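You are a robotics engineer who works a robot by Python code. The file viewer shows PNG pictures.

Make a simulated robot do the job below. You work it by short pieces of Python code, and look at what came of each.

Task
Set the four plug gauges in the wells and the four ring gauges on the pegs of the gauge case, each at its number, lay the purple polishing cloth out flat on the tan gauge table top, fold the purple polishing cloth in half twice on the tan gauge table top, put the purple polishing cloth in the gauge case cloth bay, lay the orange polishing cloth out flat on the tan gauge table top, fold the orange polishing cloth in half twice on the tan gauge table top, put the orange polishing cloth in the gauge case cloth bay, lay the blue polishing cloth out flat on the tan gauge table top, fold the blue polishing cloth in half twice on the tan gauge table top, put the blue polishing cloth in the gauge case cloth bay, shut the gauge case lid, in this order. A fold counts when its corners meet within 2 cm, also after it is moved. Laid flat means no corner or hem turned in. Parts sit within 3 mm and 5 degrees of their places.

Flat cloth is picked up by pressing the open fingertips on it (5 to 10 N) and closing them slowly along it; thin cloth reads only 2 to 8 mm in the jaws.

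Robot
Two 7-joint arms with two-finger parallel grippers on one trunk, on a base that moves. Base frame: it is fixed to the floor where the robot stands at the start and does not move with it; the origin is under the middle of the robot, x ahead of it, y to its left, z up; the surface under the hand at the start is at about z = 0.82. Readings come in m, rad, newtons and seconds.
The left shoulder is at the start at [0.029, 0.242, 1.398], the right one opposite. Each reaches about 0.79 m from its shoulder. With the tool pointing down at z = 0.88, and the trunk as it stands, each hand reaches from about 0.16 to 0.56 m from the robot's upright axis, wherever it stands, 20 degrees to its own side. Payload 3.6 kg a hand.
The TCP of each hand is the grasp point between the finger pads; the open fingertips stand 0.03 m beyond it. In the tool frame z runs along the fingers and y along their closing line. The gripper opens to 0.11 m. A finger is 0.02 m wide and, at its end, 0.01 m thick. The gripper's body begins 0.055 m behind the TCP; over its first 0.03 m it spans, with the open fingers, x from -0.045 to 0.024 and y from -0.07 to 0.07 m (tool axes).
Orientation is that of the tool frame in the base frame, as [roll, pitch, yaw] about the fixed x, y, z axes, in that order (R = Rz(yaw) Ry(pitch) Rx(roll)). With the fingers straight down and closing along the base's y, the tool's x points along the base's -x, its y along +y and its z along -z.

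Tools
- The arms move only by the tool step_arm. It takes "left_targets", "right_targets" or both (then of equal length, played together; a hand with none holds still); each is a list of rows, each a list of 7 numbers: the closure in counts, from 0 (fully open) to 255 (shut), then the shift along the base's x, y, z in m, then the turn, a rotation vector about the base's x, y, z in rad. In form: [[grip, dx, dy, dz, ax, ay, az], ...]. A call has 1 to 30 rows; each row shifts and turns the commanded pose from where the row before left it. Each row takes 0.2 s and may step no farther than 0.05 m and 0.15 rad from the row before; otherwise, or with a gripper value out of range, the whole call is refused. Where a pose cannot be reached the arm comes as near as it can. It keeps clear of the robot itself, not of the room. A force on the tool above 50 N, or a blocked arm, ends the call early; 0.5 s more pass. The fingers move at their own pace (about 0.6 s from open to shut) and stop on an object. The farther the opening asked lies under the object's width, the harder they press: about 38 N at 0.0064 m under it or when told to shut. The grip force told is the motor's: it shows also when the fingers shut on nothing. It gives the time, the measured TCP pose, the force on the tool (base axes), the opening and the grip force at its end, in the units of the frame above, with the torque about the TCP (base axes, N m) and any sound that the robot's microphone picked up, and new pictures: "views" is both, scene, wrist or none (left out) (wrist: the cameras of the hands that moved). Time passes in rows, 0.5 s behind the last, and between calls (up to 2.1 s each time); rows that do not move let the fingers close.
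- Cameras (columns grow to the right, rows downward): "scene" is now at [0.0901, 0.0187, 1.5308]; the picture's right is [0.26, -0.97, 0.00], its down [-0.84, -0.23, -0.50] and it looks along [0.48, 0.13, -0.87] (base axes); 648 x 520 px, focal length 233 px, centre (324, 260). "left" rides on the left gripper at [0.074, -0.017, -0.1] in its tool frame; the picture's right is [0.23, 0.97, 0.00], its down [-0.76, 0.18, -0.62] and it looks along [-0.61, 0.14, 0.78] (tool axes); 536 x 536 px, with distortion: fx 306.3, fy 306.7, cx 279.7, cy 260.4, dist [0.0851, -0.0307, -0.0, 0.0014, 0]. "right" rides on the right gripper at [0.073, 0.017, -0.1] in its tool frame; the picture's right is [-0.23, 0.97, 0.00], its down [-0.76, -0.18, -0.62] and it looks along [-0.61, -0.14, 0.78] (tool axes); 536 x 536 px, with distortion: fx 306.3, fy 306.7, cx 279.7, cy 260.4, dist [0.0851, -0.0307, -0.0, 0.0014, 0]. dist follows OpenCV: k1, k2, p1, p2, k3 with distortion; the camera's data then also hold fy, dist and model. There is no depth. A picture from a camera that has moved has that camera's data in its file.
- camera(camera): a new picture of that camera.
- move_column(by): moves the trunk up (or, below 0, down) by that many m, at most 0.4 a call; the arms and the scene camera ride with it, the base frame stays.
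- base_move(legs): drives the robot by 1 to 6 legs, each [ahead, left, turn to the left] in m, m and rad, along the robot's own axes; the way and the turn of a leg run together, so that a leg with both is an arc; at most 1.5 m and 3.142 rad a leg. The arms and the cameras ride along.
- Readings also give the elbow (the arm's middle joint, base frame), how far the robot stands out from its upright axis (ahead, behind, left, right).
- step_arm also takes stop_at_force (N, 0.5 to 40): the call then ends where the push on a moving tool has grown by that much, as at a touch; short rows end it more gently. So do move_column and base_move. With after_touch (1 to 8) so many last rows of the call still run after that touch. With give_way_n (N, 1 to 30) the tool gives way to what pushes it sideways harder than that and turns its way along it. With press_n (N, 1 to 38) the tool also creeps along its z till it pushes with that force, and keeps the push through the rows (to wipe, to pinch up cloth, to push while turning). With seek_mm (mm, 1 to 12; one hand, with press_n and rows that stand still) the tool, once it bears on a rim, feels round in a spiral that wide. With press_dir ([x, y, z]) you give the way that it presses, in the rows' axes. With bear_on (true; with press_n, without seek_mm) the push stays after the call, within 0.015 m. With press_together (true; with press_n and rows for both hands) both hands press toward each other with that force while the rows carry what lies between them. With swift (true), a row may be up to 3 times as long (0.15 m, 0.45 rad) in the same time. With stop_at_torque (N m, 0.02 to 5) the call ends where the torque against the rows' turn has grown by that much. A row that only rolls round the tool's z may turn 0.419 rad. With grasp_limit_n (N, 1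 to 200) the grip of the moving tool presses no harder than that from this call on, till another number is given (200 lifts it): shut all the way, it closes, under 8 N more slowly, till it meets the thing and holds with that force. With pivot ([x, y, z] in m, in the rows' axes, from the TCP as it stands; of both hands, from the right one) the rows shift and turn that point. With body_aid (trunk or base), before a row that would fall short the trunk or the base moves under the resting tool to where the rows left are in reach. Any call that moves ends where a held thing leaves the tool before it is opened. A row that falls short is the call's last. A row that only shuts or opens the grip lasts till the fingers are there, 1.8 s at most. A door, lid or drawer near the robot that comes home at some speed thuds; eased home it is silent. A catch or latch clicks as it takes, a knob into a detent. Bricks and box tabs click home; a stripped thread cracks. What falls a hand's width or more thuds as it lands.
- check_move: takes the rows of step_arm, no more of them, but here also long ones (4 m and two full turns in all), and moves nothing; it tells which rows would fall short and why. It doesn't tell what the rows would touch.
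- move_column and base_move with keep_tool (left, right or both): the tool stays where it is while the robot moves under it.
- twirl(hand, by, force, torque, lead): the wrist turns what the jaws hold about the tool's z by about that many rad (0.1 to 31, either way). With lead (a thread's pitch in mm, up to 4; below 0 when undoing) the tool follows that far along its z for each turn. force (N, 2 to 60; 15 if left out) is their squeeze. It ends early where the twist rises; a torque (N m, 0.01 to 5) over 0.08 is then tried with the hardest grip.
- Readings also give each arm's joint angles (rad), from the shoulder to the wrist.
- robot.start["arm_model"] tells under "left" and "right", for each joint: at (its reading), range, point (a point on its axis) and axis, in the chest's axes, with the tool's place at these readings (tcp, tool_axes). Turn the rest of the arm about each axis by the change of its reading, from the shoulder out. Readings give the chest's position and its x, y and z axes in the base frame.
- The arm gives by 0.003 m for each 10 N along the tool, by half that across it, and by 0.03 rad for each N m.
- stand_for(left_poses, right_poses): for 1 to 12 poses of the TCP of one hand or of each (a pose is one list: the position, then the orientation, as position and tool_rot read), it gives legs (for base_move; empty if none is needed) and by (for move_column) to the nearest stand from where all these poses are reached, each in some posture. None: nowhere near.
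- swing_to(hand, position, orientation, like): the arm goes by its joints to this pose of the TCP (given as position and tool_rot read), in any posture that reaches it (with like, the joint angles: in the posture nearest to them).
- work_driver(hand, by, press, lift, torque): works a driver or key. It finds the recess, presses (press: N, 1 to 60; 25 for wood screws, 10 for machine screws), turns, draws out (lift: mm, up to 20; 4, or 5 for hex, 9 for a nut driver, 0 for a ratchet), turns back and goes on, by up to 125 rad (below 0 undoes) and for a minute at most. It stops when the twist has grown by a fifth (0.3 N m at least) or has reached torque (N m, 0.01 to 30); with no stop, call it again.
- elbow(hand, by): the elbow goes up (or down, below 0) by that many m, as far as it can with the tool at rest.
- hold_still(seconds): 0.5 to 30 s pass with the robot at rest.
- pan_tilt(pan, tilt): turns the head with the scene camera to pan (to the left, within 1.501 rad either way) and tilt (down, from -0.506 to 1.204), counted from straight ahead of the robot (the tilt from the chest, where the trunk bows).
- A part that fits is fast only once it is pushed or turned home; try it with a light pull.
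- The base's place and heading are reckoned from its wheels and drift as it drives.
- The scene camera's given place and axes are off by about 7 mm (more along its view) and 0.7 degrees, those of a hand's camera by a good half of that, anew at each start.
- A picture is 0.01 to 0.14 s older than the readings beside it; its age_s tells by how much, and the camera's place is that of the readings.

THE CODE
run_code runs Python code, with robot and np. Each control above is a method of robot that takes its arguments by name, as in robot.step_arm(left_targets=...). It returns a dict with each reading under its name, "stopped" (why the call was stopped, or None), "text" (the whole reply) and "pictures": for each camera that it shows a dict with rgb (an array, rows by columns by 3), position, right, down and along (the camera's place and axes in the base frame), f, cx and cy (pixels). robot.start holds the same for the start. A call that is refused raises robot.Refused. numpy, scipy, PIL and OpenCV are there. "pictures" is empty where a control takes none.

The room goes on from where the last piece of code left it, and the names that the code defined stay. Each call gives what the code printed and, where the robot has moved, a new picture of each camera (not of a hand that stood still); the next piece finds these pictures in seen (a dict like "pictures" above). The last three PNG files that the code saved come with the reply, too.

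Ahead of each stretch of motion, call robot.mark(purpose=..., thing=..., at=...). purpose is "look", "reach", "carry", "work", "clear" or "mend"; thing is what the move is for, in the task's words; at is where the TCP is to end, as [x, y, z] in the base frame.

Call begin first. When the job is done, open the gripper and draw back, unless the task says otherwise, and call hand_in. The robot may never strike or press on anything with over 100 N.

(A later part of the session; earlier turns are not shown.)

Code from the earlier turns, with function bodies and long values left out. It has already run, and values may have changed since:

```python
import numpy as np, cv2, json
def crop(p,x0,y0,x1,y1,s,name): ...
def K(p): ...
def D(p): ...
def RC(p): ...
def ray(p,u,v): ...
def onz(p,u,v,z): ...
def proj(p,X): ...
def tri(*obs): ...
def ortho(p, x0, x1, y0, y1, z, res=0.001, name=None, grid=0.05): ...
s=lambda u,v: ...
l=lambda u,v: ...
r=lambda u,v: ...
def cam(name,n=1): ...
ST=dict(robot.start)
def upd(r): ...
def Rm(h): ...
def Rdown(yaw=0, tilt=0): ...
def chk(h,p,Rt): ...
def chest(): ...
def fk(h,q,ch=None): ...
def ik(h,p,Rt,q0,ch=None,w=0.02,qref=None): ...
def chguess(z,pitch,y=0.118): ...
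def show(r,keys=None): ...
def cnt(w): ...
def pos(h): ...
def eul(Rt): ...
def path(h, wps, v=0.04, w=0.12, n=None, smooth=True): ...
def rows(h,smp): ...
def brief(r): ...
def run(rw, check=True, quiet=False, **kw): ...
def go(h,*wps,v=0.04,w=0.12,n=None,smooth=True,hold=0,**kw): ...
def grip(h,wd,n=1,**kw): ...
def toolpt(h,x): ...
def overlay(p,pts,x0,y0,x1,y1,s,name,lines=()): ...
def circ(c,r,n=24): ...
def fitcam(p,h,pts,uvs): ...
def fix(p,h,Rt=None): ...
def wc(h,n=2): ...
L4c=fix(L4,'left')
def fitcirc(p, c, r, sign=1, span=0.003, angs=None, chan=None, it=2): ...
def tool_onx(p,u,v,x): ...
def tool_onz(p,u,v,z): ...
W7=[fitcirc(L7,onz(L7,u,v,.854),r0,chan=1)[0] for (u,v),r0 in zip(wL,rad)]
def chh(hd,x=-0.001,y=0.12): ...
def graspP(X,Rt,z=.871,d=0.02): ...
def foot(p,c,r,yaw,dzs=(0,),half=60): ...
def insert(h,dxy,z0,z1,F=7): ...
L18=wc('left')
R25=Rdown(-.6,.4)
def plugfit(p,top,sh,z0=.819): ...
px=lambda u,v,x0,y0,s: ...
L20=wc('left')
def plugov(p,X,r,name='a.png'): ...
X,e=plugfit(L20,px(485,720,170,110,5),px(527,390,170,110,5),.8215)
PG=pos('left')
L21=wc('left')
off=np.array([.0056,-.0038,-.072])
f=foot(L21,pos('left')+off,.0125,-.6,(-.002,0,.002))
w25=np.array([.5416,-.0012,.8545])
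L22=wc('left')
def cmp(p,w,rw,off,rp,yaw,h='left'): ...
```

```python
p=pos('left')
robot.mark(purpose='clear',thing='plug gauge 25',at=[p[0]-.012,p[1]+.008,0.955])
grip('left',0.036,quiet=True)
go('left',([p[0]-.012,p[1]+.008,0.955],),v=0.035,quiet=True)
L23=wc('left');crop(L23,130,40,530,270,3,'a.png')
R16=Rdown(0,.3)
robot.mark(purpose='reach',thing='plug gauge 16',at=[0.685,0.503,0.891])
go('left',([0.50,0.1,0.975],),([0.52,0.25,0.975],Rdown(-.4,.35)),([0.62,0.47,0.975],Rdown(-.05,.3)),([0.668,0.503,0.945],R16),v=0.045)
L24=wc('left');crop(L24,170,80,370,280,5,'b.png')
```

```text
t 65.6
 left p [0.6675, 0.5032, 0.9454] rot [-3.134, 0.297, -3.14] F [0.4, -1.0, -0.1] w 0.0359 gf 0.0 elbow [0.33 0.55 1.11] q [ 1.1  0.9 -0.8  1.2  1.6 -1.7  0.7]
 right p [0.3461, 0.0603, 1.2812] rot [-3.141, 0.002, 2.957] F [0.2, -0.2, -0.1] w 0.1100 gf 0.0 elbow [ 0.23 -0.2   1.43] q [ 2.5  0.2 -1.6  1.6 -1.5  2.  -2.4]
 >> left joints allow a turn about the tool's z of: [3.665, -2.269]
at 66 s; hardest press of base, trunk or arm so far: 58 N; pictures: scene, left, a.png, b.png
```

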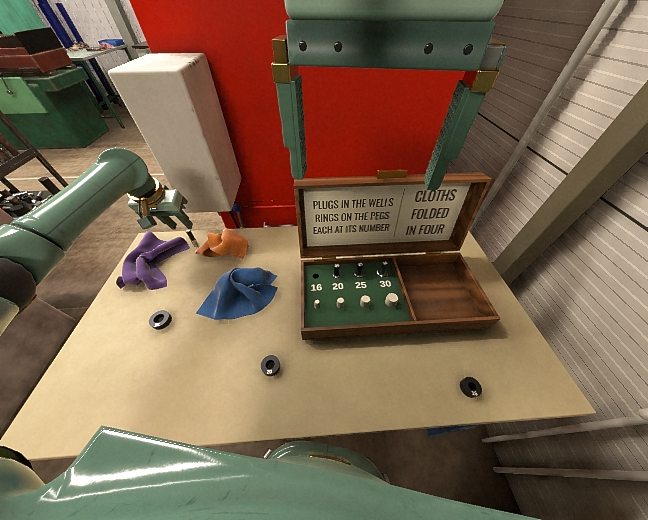

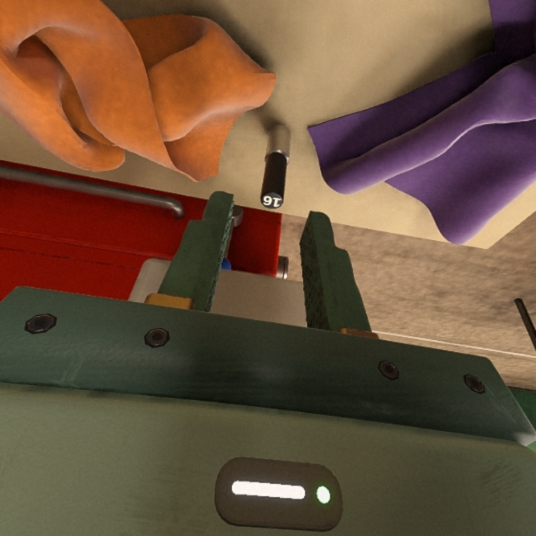

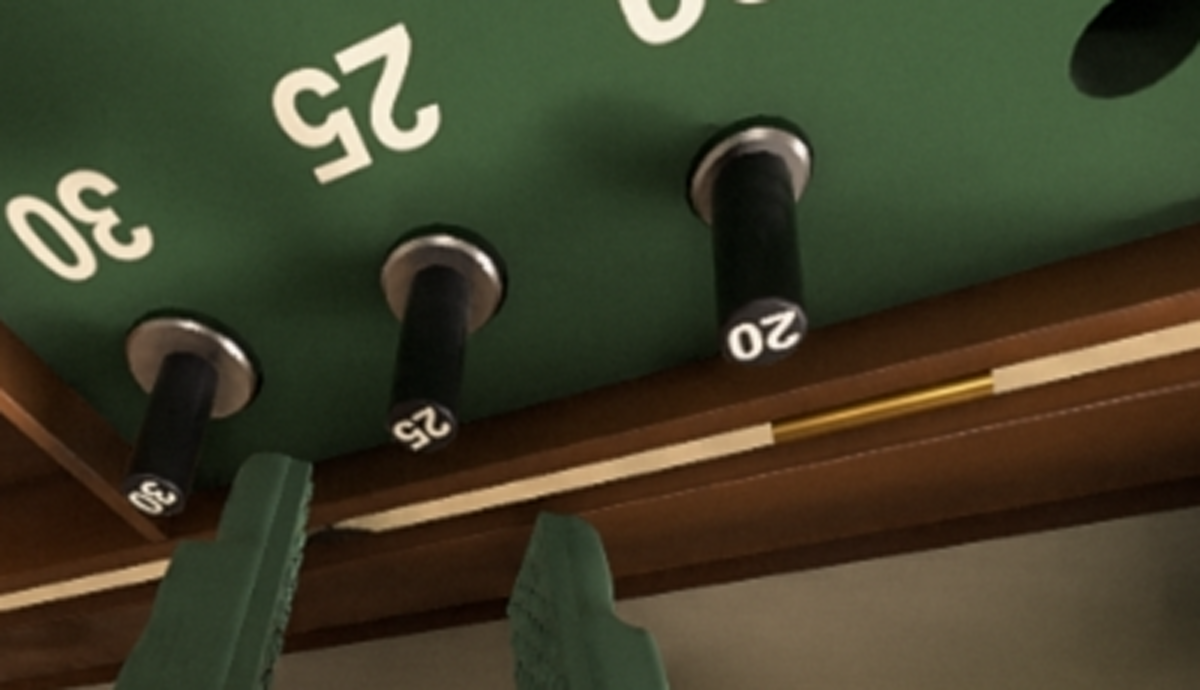

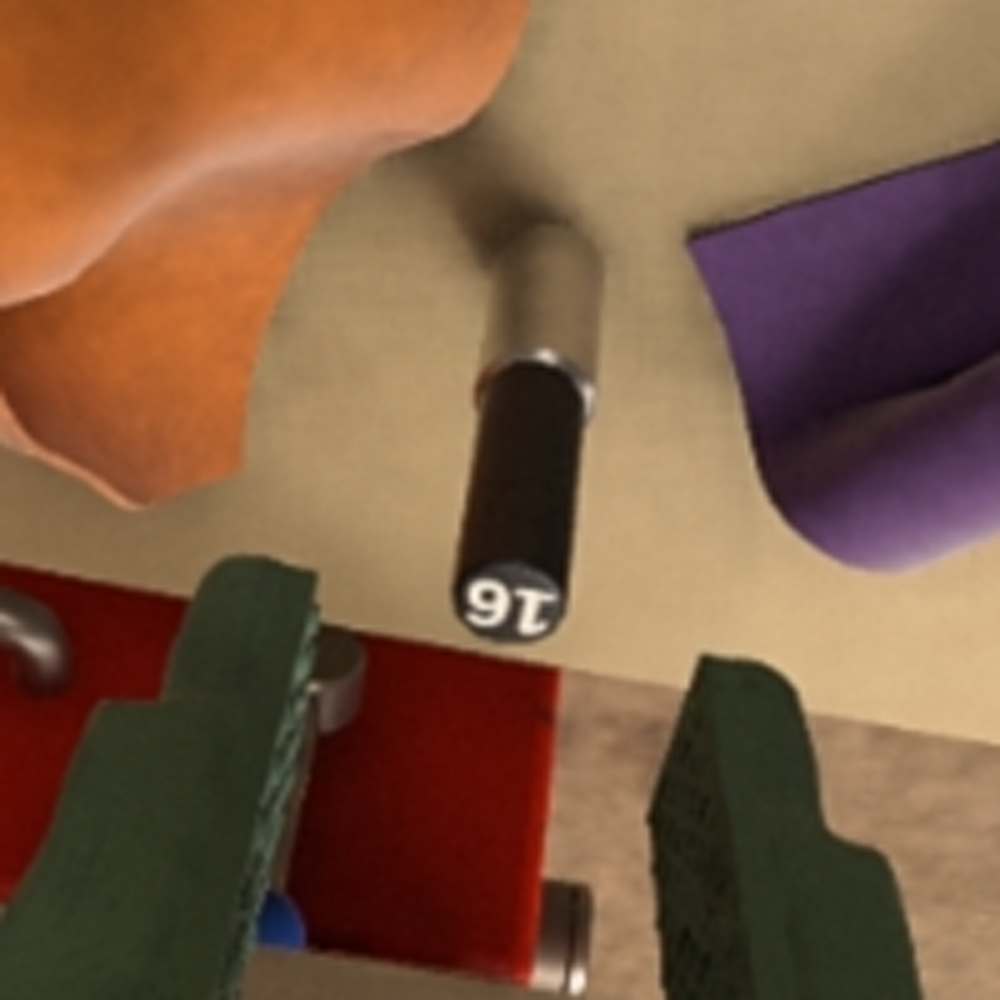

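```python
for z in(.82,.835): print(onz(L23,240,216,z),onz(L18,265,216.6,z))
crop(L23,205,195,285,235,14,'b.png');crop(L18,225,195,305,235,14,'c.png')
X=onz(L24,*px(510,601,170,80,5),.885);print(X,onz(L24,*px(535,394,170,80,5),.8465));X[2]=.8205
gp=graspP(X,R16,z=X[2]+.053)
go('left',(gp-R16.apply([0,0,.03]),R16),(gp,),v=0.025)
L25=wc('left');plugov(L25,X,.008)
```

```text
[ 0.6498 -0.0943  0.82  ] [ 0.6472 -0.1067  0.82  ]
[ 0.6327 -0.0824  0.835 ] [ 0.6317 -0.1011  0.835 ]
[0.6929 0.5055 0.885 ] [0.6928 0.5055 0.8465]
t 66.7
 left p [0.6874, 0.5046, 0.8924] rot [3.133, 0.302, 3.138] F [0.5, -0.4, -0.2] w 0.0359 gf 0.1 elbow [0.34 0.52 1.09] q [ 1.1  0.8 -0.8  0.9  1.4 -1.5  0.6]
 right p [0.3463, 0.0603, 1.2811] rot [-3.141, 0.0, 2.957] F [0.2, -0.1, -0.2] w 0.1100 gf 0.1 elbow [ 0.23 -0.2   1.43] q [ 2.5  0.2 -1.6  1.6 -1.5  2.  -2.4]
 >> left joints allow a turn about the tool's z of: [3.491, -2.443]
at 67 s; hardest press of base, trunk or arm so far: 58 N; pictures: scene, left, b.png, c.png, a.png
```

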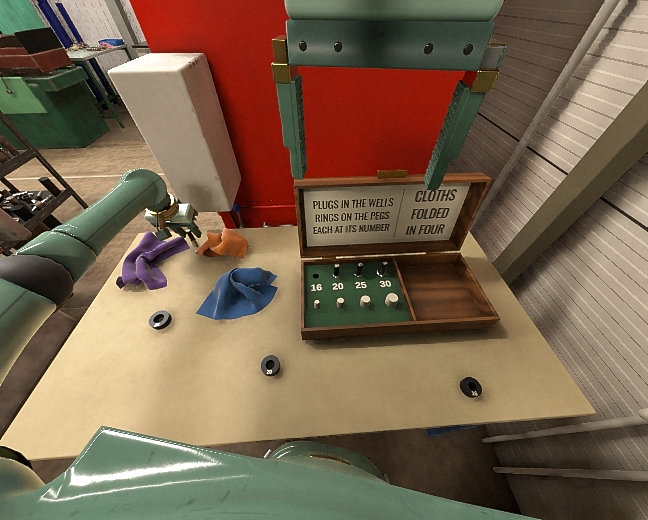

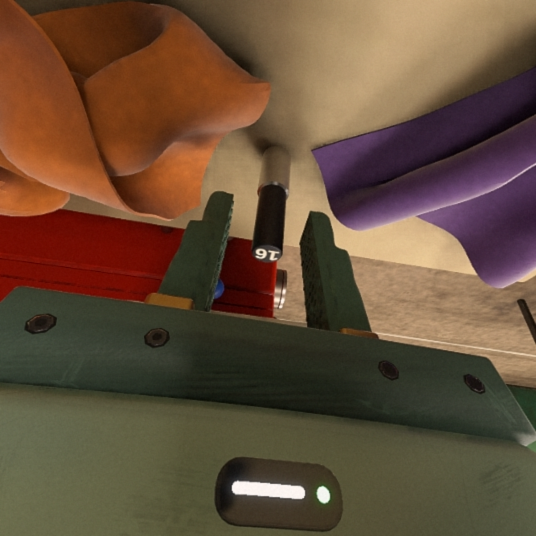

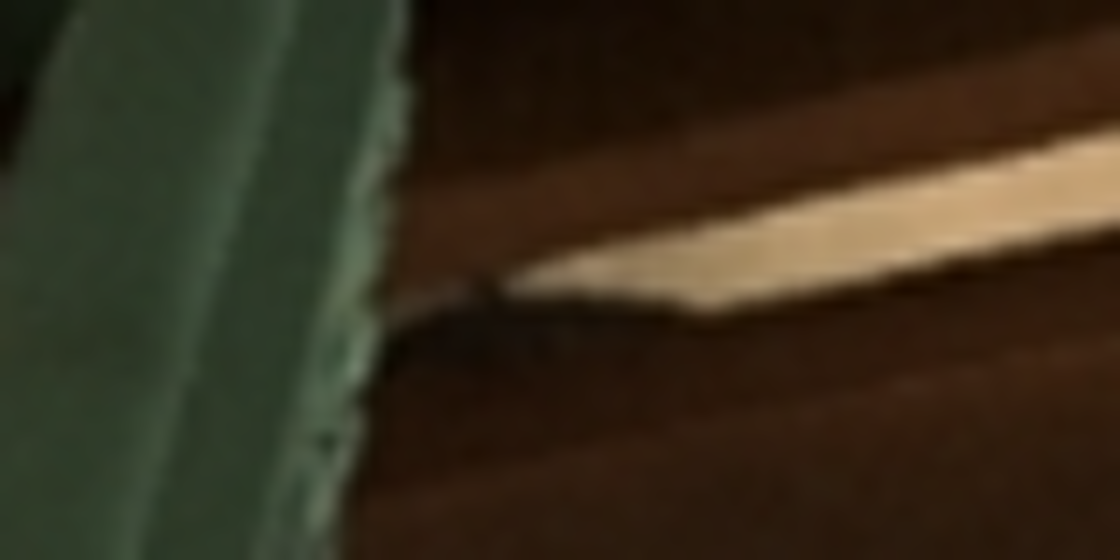

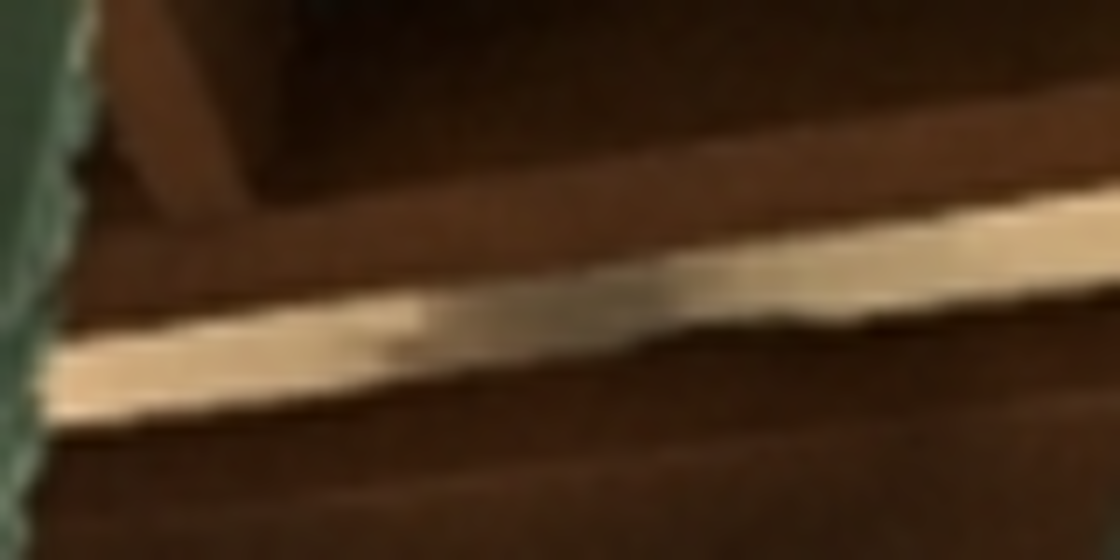

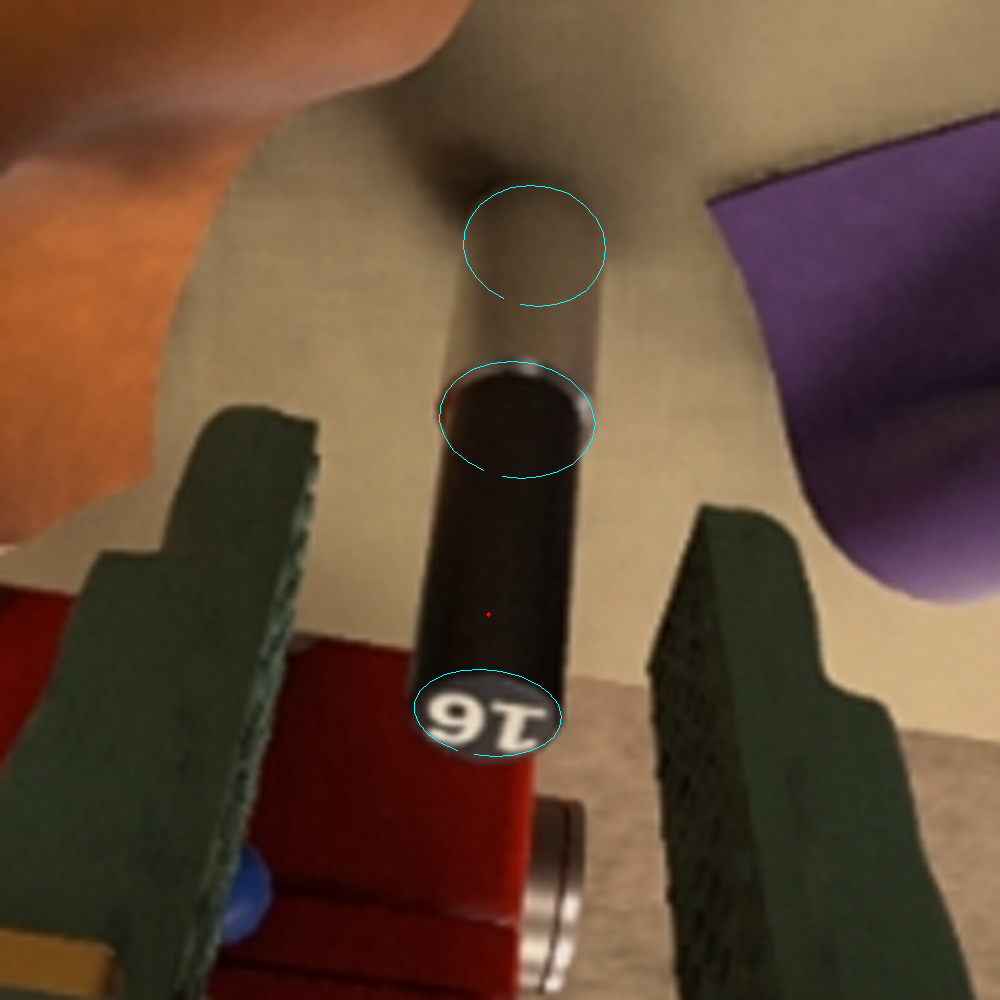

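```python
grip('left',0.0,quiet=True);PG=pos('left');off=X-PG;RG=Rm('left');print(ST['left_width'],off)
robot.mark(purpose='carry',thing='plug gauge 16',at=[0.531,0.117,0.90])
go('left',(PG+[-.005,0,.05],R16),([0.64,0.48,0.985],),([0.53,0.27,0.985],),([0.515,0.15,0.98],),([0.524,0.116,0.97],),v=0.045)
L26=wc('left')
for z in(.8525,.8545,.8565):
    print(z,fitcirc(L26,onz(L26,*proj(L26,[.537,.116,.8545])[0],z),.0085,chan=1))
off=(Rm('left')*RG.inv()).apply(off)
print(foot(L26,pos('left')+off,.008,0,(-.002,0,.002)),pos('left')+off)
```

```text
0.013 [ 0.0061  0.     -0.0722]
t 70.3
 left p [0.5241, 0.1153, 0.9701] rot [-3.138, 0.3, -3.14] F [0.1, 0.0, -1.1] w 0.0130 gf 38.4 elbow [0.4  0.39 1.09] q [ 1.3  0.4 -1.2  1.7  1.7 -2.2  2.1]
 right p [0.3462, 0.0601, 1.2811] rot [-3.139, 0.0, 2.957] F [0.2, -0.1, 0.1] w 0.1100 gf 0.3 elbow [ 0.23 -0.2   1.43] q [ 2.5  0.2 -1.6  1.6 -1.5  2.  -2.4]
 >> left joints allow a turn about the tool's z of: [5.061, -0.873]
0.8525 (array([0.5379, 0.1168, 0.8525]), np.float64(0.008605811701989272), 1.749548371214273e-05)
0.8545 (array([0.5367, 0.1167, 0.8545]), np.float64(0.00852151652348986), 2.449827143179064e-05)
0.8565 (array([0.5354, 0.1165, 0.8565]), np.float64(0.008425424337409634), 7.483338547147389e-06)
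[(array([0.5311, 0.1153, 0.8959]), np.float64(0.007923434350013112), 3.8008324578474306e-06), (array([0.5296, 0.1152, 0.8979]), np.float64(0.007848966588416436), 3.45892015538649e-05), (array([0.5281, 0.115 , 0.8999]), np.float64(0.007712341312373635), 3.815872970683483e-06)] [0.5301 0.1145 0.8979]
at 70 s; hardest press of base, trunk or arm so far: 58 N; pictures: scene, left
```

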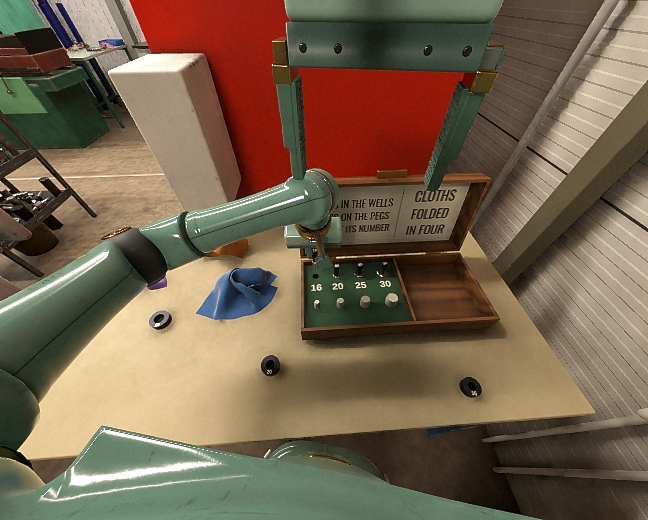

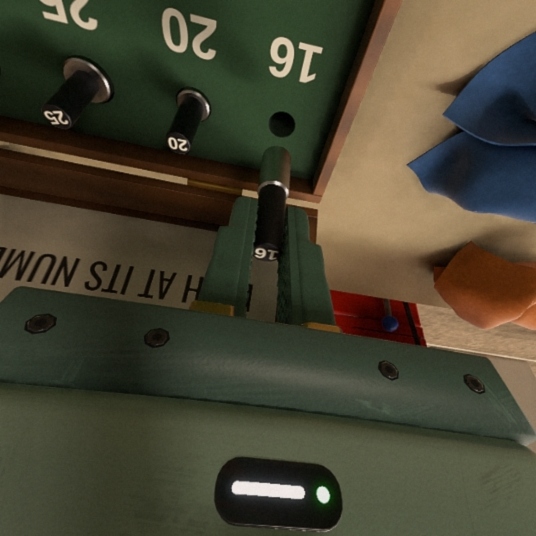

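```python
off=np.array([.0060,-.0001,-.0722]);w16=np.array([.536,.1167,.8545])
go('left',(w16-off+[0,0,.007],R16),v=0.02)
L27=wc('left');cmp(L27,w16,.0085,off,.008,0)
```

```text
t 71.5
 left p [0.5305, 0.1166, 0.933] rot [-3.14, 0.3, -3.14] F [0.4, -0.9, -1.4] w 0.0130 gf 38.3 elbow [0.38 0.39 1.07] q [ 1.2  0.4 -1.2  1.7  1.5 -2.1  2. ]
 right p [0.3461, 0.0601, 1.2811] rot [-3.141, 0.0, 2.957] F [0.0, -0.2, 0.2] w 0.1100 gf 0.0 elbow [ 0.23 -0.2   1.43] q [ 2.5  0.2 -1.6  1.6 -1.5  2.  -2.4]
 >> left joints allow a turn about the tool's z of: [4.887, -1.571]
well (array([0.5382, 0.1166, 0.8525]), np.float64(0.008946995598500485), 2.2043703705155147e-05)
well (array([0.5367, 0.1165, 0.8545]), np.float64(0.00876938424854554), 1.5669595918246446e-05)
well (array([0.5353, 0.1163, 0.8565]), np.float64(0.00870861298163521), 2.7969608920769794e-05)
foot (array([0.5386, 0.1169, 0.8588]), np.float64(0.009616706310932938), 0.0001293548661080647)
foot (array([0.5358, 0.1167, 0.8608]), np.float64(0.008268528912426049), 7.747861191927592e-05)
foot (array([0.535 , 0.1165, 0.8628]), np.float64(0.008829210924622488), 0.0001036461354834619)
at 71 s; hardest press of base, trunk or arm so far: 58 N; pictures: scene, left, a.png
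```

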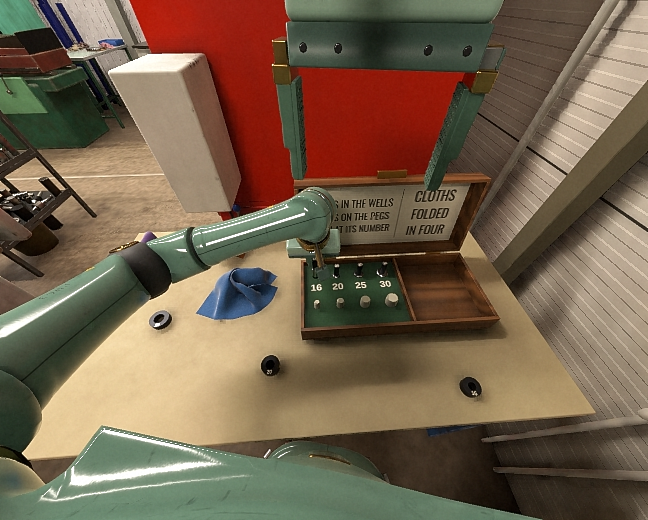

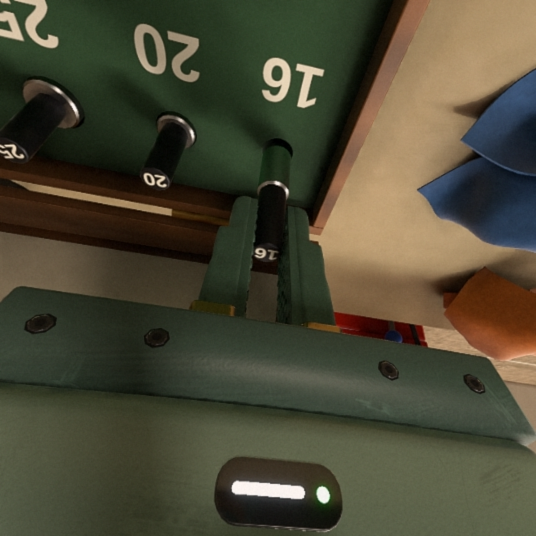

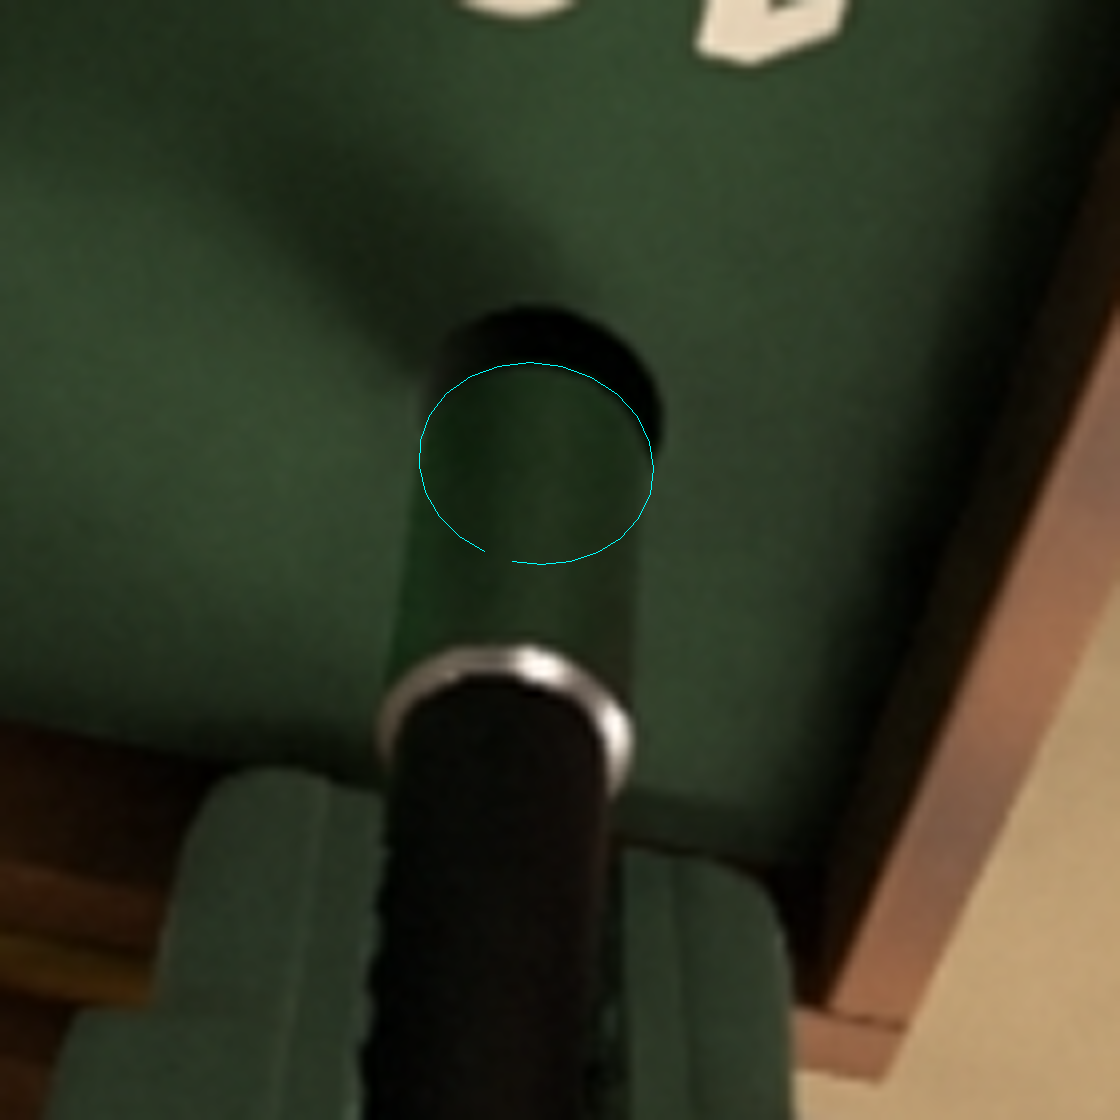

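```python
r_=insert('left',(.0003,-.0001),.930,.889)
```

```text
t 73.8
 left p [0.5314, 0.1165, 0.8997] rot [-3.138, 0.307, -3.139] F [2.5, -0.8, 0.0] w 0.0130 gf 37.6 elbow [0.38 0.39 1.05] q [ 1.1  0.4 -1.2  1.6  1.4 -2.   1.9]
 right p [0.3462, 0.06, 1.2811] rot [-3.141, 0.0, 2.957] F [-0.1, -0.1, 0.1] w 0.1100 gf 0.1 elbow [ 0.23 -0.2   1.43] q [ 2.5  0.2 -1.6  1.6 -1.5  2.  -2.4]
 >> left joints allow a turn about the tool's z of: [4.887, -1.047]
 >> stopped in row 9 (left hand): the force on the tool changed by as much as was asked; the commanded pose now lies on the row's line, as far along as the tool got
at 74 s; hardest press of base, trunk or arm so far: 58 N; pictures: scene, left
```

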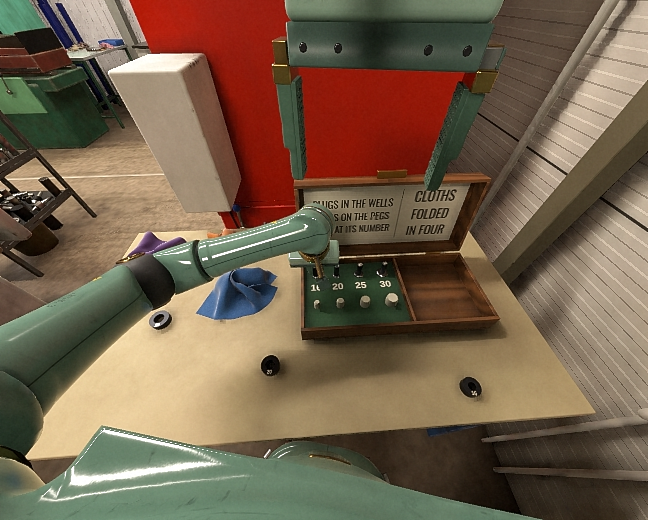

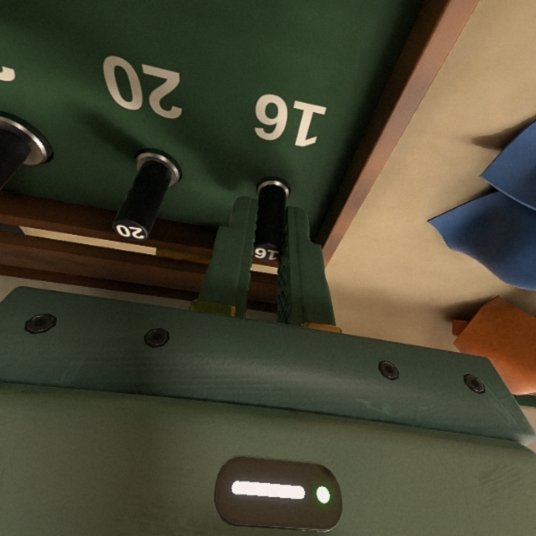

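```python
f=fitcirc(L4c,[.4246,.5042,.835],.024,angs=np.arange(-80,81,5));print(f,fitcirc(L4c,[.4246,.5042,.835],.0125,angs=np.arange(-80,81,5)))
p=pos('left')
robot.mark(purpose='clear',thing='plug gauge 16',at=[p[0]-.012,p[1],0.955])
grip('left',0.03,quiet=True)
go('left',([p[0]-.012,p[1],0.955],),v=0.035,quiet=True)
L28=wc('left');crop(L28,0,20,400,250,3,'a.png')
robot.mark(purpose='reach',thing='ring gauge 25',at=[0.425,0.504,0.852])
go('left',([0.50,0.2,0.965],Rdown(0,.2),0.05),([0.45,0.42,0.955],Rdown(0,.03),0.075),([0.425,0.504,0.915],Rdown(),0.075),v=0.045)
L29=wc('left')
def ringfit(p,c,ro,ri,yaw):
    a=np.degrees(yaw)+np.arange(-80,81,5)
    o=fitcirc(p,c,ro,angs=a,span=.005,it=3);i=fitcirc(p,o[0],ri,sign=0,span=.002);return o,i
o,i=ringfit(L29,[.425,.504,.835],.024,.0125,0);print(o,i)
overlay(L29,[toolpt('left',[0,0,.03])],170,80,370,280,5,'b.png',[circ(o[0],o[1]),circ(i[0],i[1]),circ(o[0]-[0,0,.016],o[1])])
```

```text
(array([0.4277, 0.5041, 0.835 ]), np.float64(0.022302472070564367), 8.364471037708085e-05) (array([0.4274, 0.504 , 0.835 ]), np.float64(0.011708738627672197), 6.033475995532766e-05)
t 78.6
 left p [0.4251, 0.5047, 0.9148] rot [-3.138, -0.001, -3.141] F [-0.1, -0.2, 0.2] w 0.0749 gf 0.1 elbow [0.19 0.65 1.2 ] q [ 0.7  1.6 -1.   2.   1.8 -1.5  1.1]
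 right p [0.346, 0.0603, 1.2811] rot [-3.141, 0.0, 2.957] F [0.1, -0.3, -0.1] w 0.1100 gf 0.1 elbow [ 0.23 -0.2   1.43] q [ 2.5  0.2 -1.6  1.6 -1.5  2.  -2.4]
 >> left joints allow a turn about the tool's z of: [4.014, -1.92]
(array([0.4266, 0.503 , 0.835 ]), np.float64(0.022339900934469182), 6.8520689506246235e-06) (array([0.4265, 0.5029, 0.835 ]), np.float64(0.012215087433790196), 6.558491091895186e-05)
at 79 s; hardest press of base, trunk or arm so far: 58 N; pictures: scene, left, a.png, b.png
```

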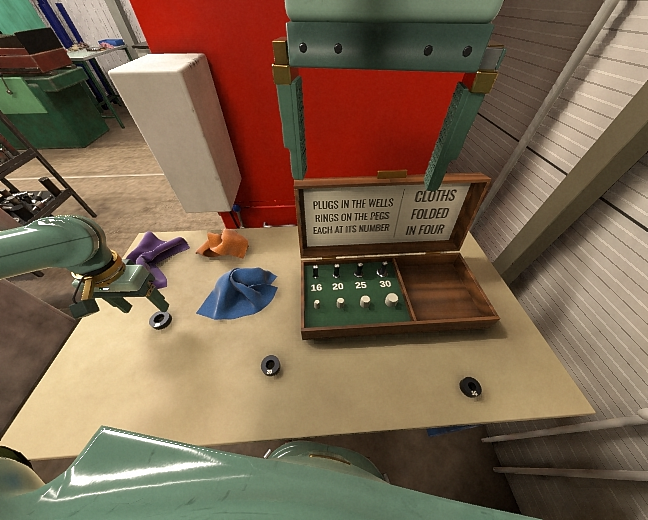

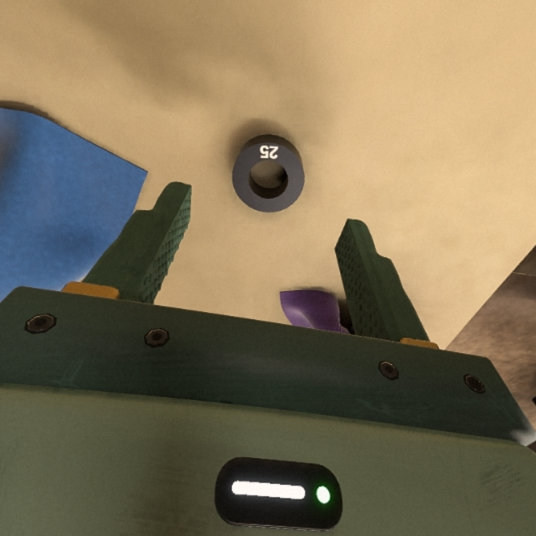

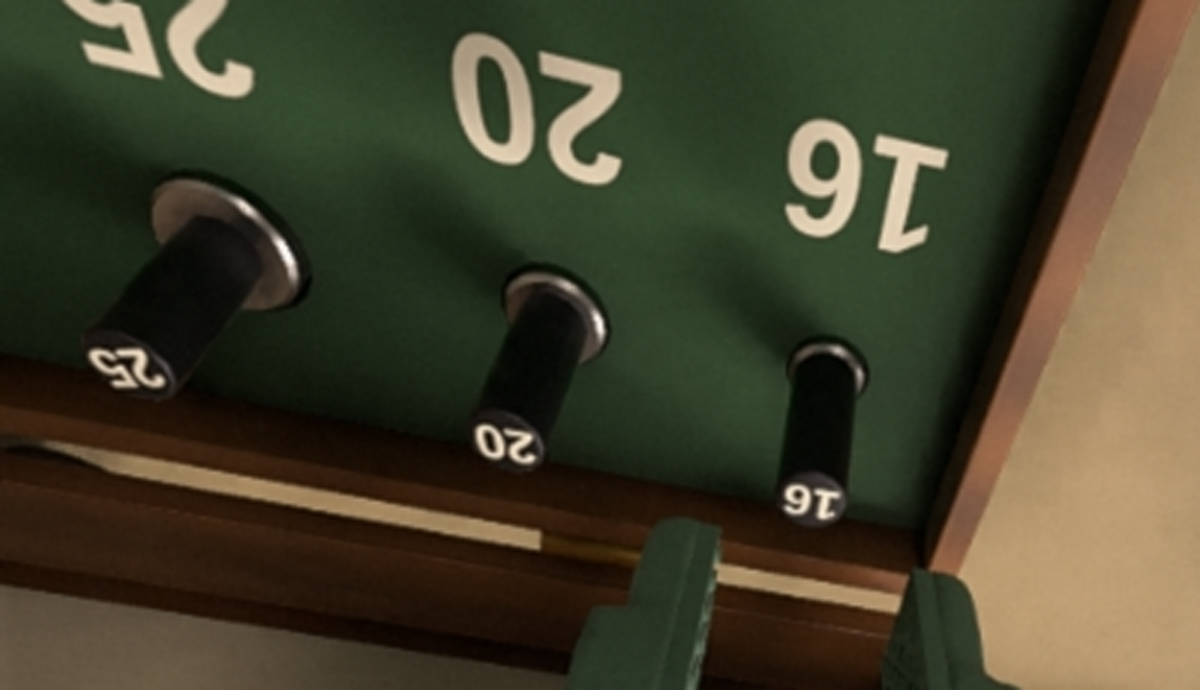

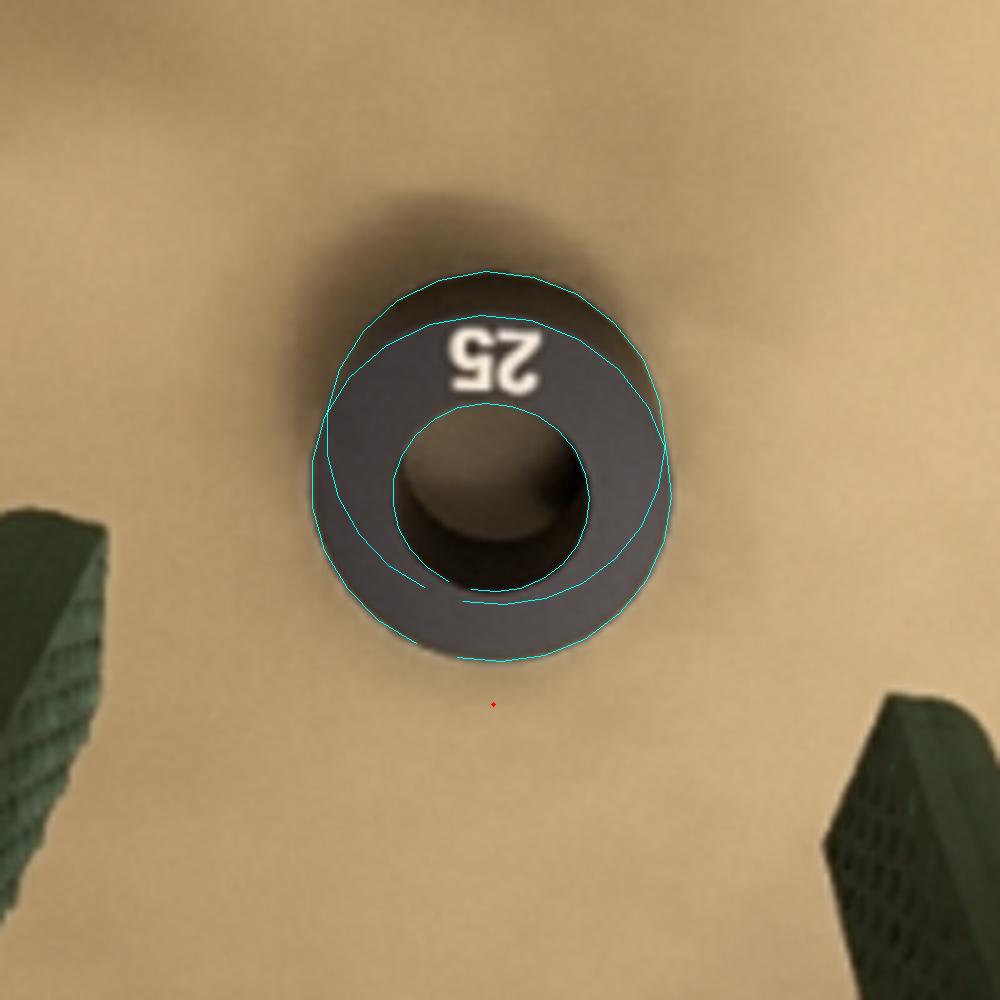

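```python
c=o[0]
go('left',([c[0],c[1],0.8525],Rdown(),0.064),v=0.025)
L30=wc('left');o,i=ringfit(L30,[c[0],c[1],.8345],.0225,.0125,0);print(o,i,o[0]-pos('left'))
```

```text
t 80.0
 left p [0.426, 0.5029, 0.8521] rot [3.138, -0.005, -3.141] F [0.1, -0.4, 0.0] w 0.0629 gf 0.0 elbow [0.2  0.64 1.17] q [ 0.7  1.5 -1.   1.9  1.7 -1.4  1.1]
 right p [0.346, 0.0604, 1.2811] rot [-3.141, 0.002, 2.957] F [0.2, -0.1, 0.1] w 0.1100 gf 0.1 elbow [ 0.23 -0.2   1.43] q [ 2.5  0.2 -1.6  1.6 -1.5  2.  -2.4]
 >> left joints allow a turn about the tool's z of: [4.014, -1.92]
(array([0.4271, 0.5033, 0.8345]), np.float64(0.02237660342350065), 2.224625719856113e-05) (array([0.4267, 0.5031, 0.8345]), np.float64(0.01240060416139453), 6.293454616798375e-05) [ 0.0011  0.0004 -0.0176]
at 80 s; hardest press of base, trunk or arm so far: 58 N; pictures: scene, left
```

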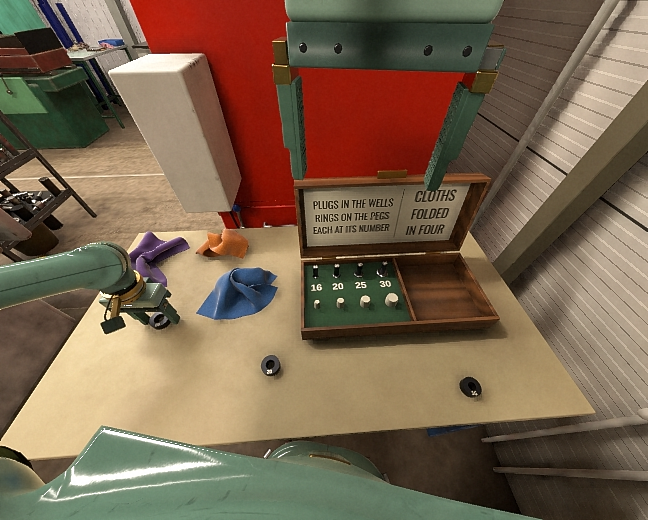

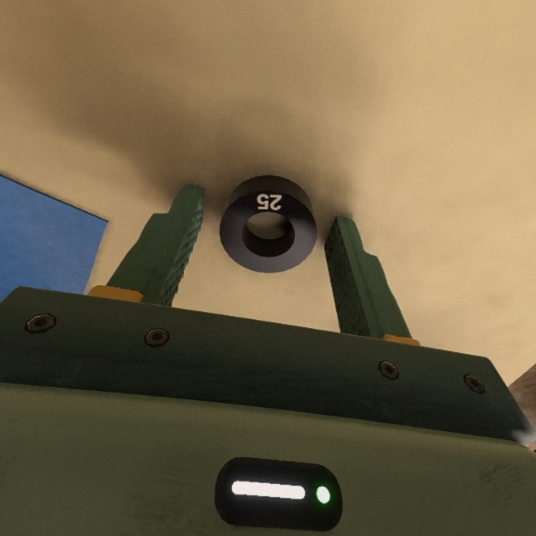

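```python
grip('left',0.0,quiet=True);L31=wc('left');PG=pos('left');RG=Rm('left')
o,i=ringfit(L31,[c[0],c[1],.8345],.0225,.0125,0);offT=RG.inv().apply(o[0]-PG);print(ST['left_width'],o,i,offT)
robot.mark(purpose='carry',thing='ring gauge 25',at=[0.45,-0.003,0.889])
go('left',(PG+[0,-.005,.05],Rdown()),([0.43,0.42,0.955],),([0.452,-0.003,0.965],),v=0.045)
L32=wc('left');crop(L32,90,40,450,280,4,'a.png')
```

```text
0.0434 (array([0.4269, 0.5029, 0.8345]), np.float64(0.022433937491242794), 3.0138540418642862e-05) (array([0.4265, 0.5028, 0.8345]), np.float64(0.012400957134007502), 6.935450540989984e-05) [-0.0004  0.0001  0.0181]
t 84.1
 left p [0.4524, -0.0033, 0.9652] rot [-3.138, -0.004, -3.14] F [-0.2, 0.2, -1.4] w 0.0434 gf 37.7 elbow [0.4  0.28 1.11] q [ 1.3  0.  -1.3  1.4  2.  -2.2  2.2]
 right p [0.3462, 0.06, 1.281] rot [-3.139, 0.0, 2.957] F [0.1, 0.1, 0.2] w 0.1100 gf 0.1 elbow [ 0.23 -0.2   1.43] q [ 2.5  0.2 -1.6  1.6 -1.5  2.  -2.4]
 >> left joints allow a turn about the tool's z of: [5.411, -0.873]
at 84 s; hardest press of base, trunk or arm so far: 58 N; pictures: scene, left, a.png
```

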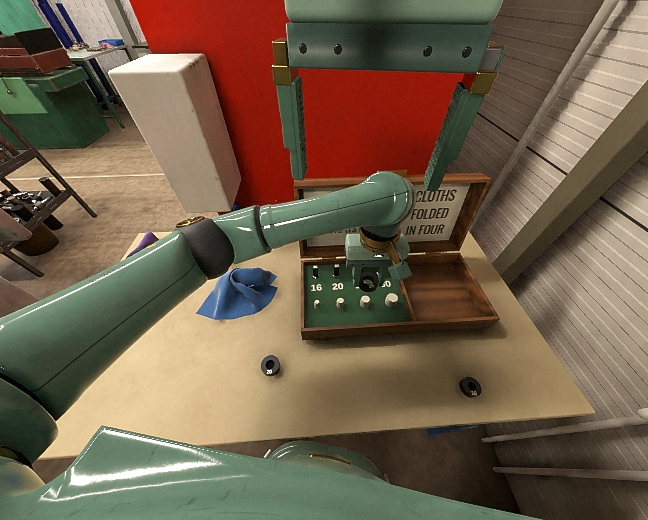

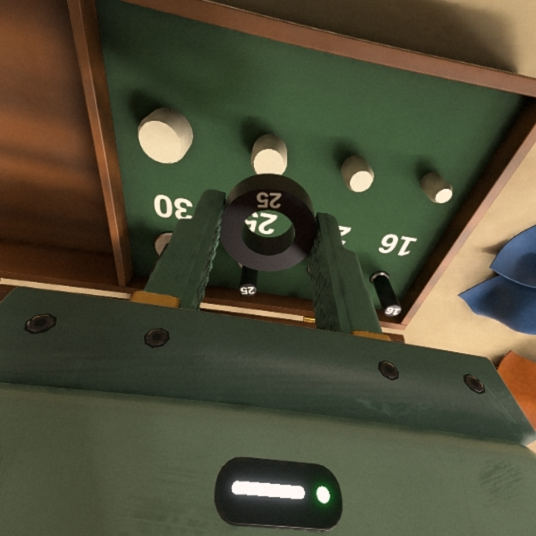

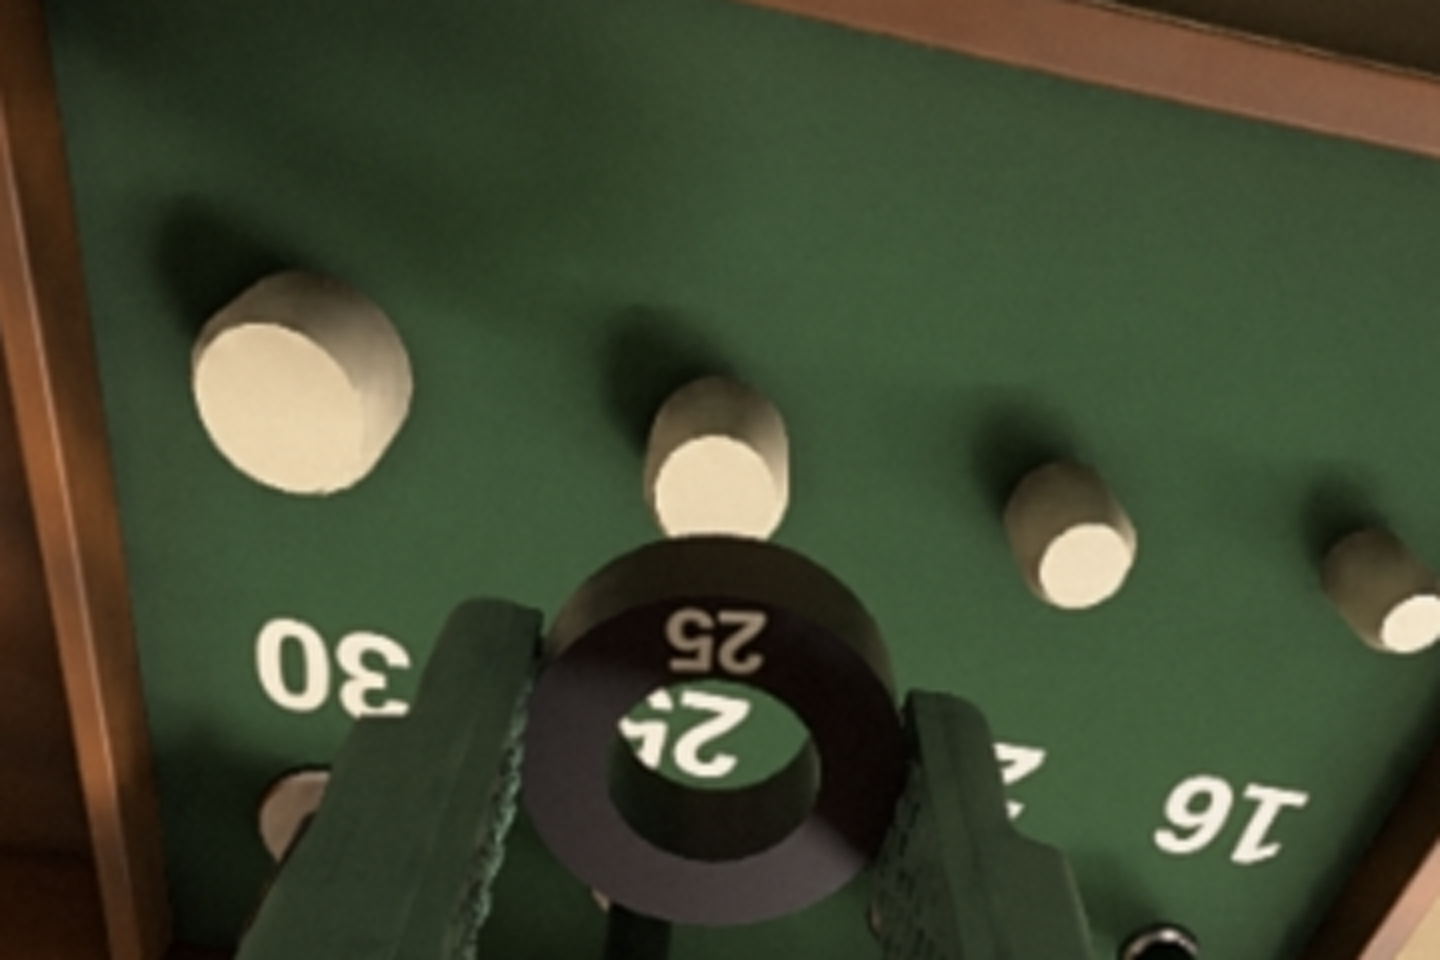

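```python
pp=[(1415,623),(1087,565),(718,494),(280,408)];pr=[.005,.007,.0095,.012]
for z in(.870,.873,.876):
    f=[fitcirc(L32,onz(L32,*px(u,v,90,40,4),z),r0,sign=-1,span=.002) for (u,v),r0 in zip(pp,pr)]
    print(z,np.linalg.norm(f[0][0]-f[3][0]),[(x[0],round(x[1],4)) for x in f])
b=fitcirc(L32,[.452,-.003,.8545],.012,sign=0,angs=np.arange(120,240,4),span=.004);print(b)
print(np.linalg.norm(W7[0]-W7[3]))
```

```text
0.87 0.18948008860566626 [(array([0.4455, 0.1156, 0.87  ]), np.float64(0.0054)), (array([0.4478, 0.057 , 0.87  ]), np.float64(0.0075)), (array([ 0.4506, -0.0053,  0.87  ]), np.float64(0.0104)), (array([ 0.4531, -0.0737,  0.87  ]), np.float64(0.0127))]
0.873 0.18660271714988405 [(array([0.4444, 0.1136, 0.873 ]), np.float64(0.0053)), (array([0.4467, 0.0559, 0.873 ]), np.float64(0.0074)), (array([ 0.4494, -0.0055,  0.873 ]), np.float64(0.0102)), (array([ 0.4519, -0.0728,  0.873 ]), np.float64(0.0125))]
0.876 0.18371422347879185 [(array([0.4433, 0.1116, 0.876 ]), np.float64(0.0053)), (array([0.4455, 0.0548, 0.876 ]), np.float64(0.0073)), (array([ 0.4482, -0.0057,  0.876 ]), np.float64(0.0101)), (array([ 0.4507, -0.072 ,  0.876 ]), np.float64(0.0123))]
(array([ 0.4459, -0.0035,  0.8545]), np.float64(0.008381923296565877), 0.00020104748646521185)
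0.1832780252794003
at 84 s; hardest press of base, trunk or arm so far: 58 N; pictures: none, as the robot has not moved
```

```python
go('left',([0.447,-0.0057,0.918],Rdown()),v=0.02,quiet=True)
L33=wc('left')
f=[fitcirc(L33,c_,r0,sign=-1,span=.002) for c_,r0 in(([.445,.0546,.8765],.0073),([.4503,-.072,.8765],.0123))];print(f)
mid=f[0][0]+(f[1][0]-f[0][0])*0.0605/0.1268;rc=toolpt('left',offT);print(mid,rc)
r_=insert('left',(mid-rc)[:2],.914,.88)
```

```text
[(array([0.4449, 0.0548, 0.8765]), np.float64(0.007206349653483026), 6.758281915685325e-05), (array([ 0.45  , -0.0713,  0.8765]), np.float64(0.012108999755940934), 6.434347046834366e-05)]
[ 0.4473 -0.0054  0.8765] [ 0.4478 -0.0054  0.8993]
t 87.6
 left p [0.4466, -0.0059, 0.8861] rot [-3.138, 0.005, 3.141] F [1.7, -0.3, -1.2] w 0.0432 gf 36.4 elbow [0.37 0.28 1.06] q [ 1.2  0.  -1.3  1.4  1.7 -2.1  2.1]
 right p [0.346, 0.06, 1.2812] rot [-3.141, 0.0, 2.957] F [0.2, -0.2, 0.0] w 0.1100 gf 0.0 elbow [ 0.23 -0.2   1.43] q [ 2.5  0.2 -1.6  1.6 -1.5  2.  -2.4]
 >> left joints allow a turn about the tool's z of: [5.061, -0.873]
 >> stopped in row 8 (left hand): the force on the tool changed by as much as was asked; the commanded pose now lies on the row's line, as far along as the tool got
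at 88 s; hardest press of base, trunk or arm so far: 58 N; pictures: scene, left
```

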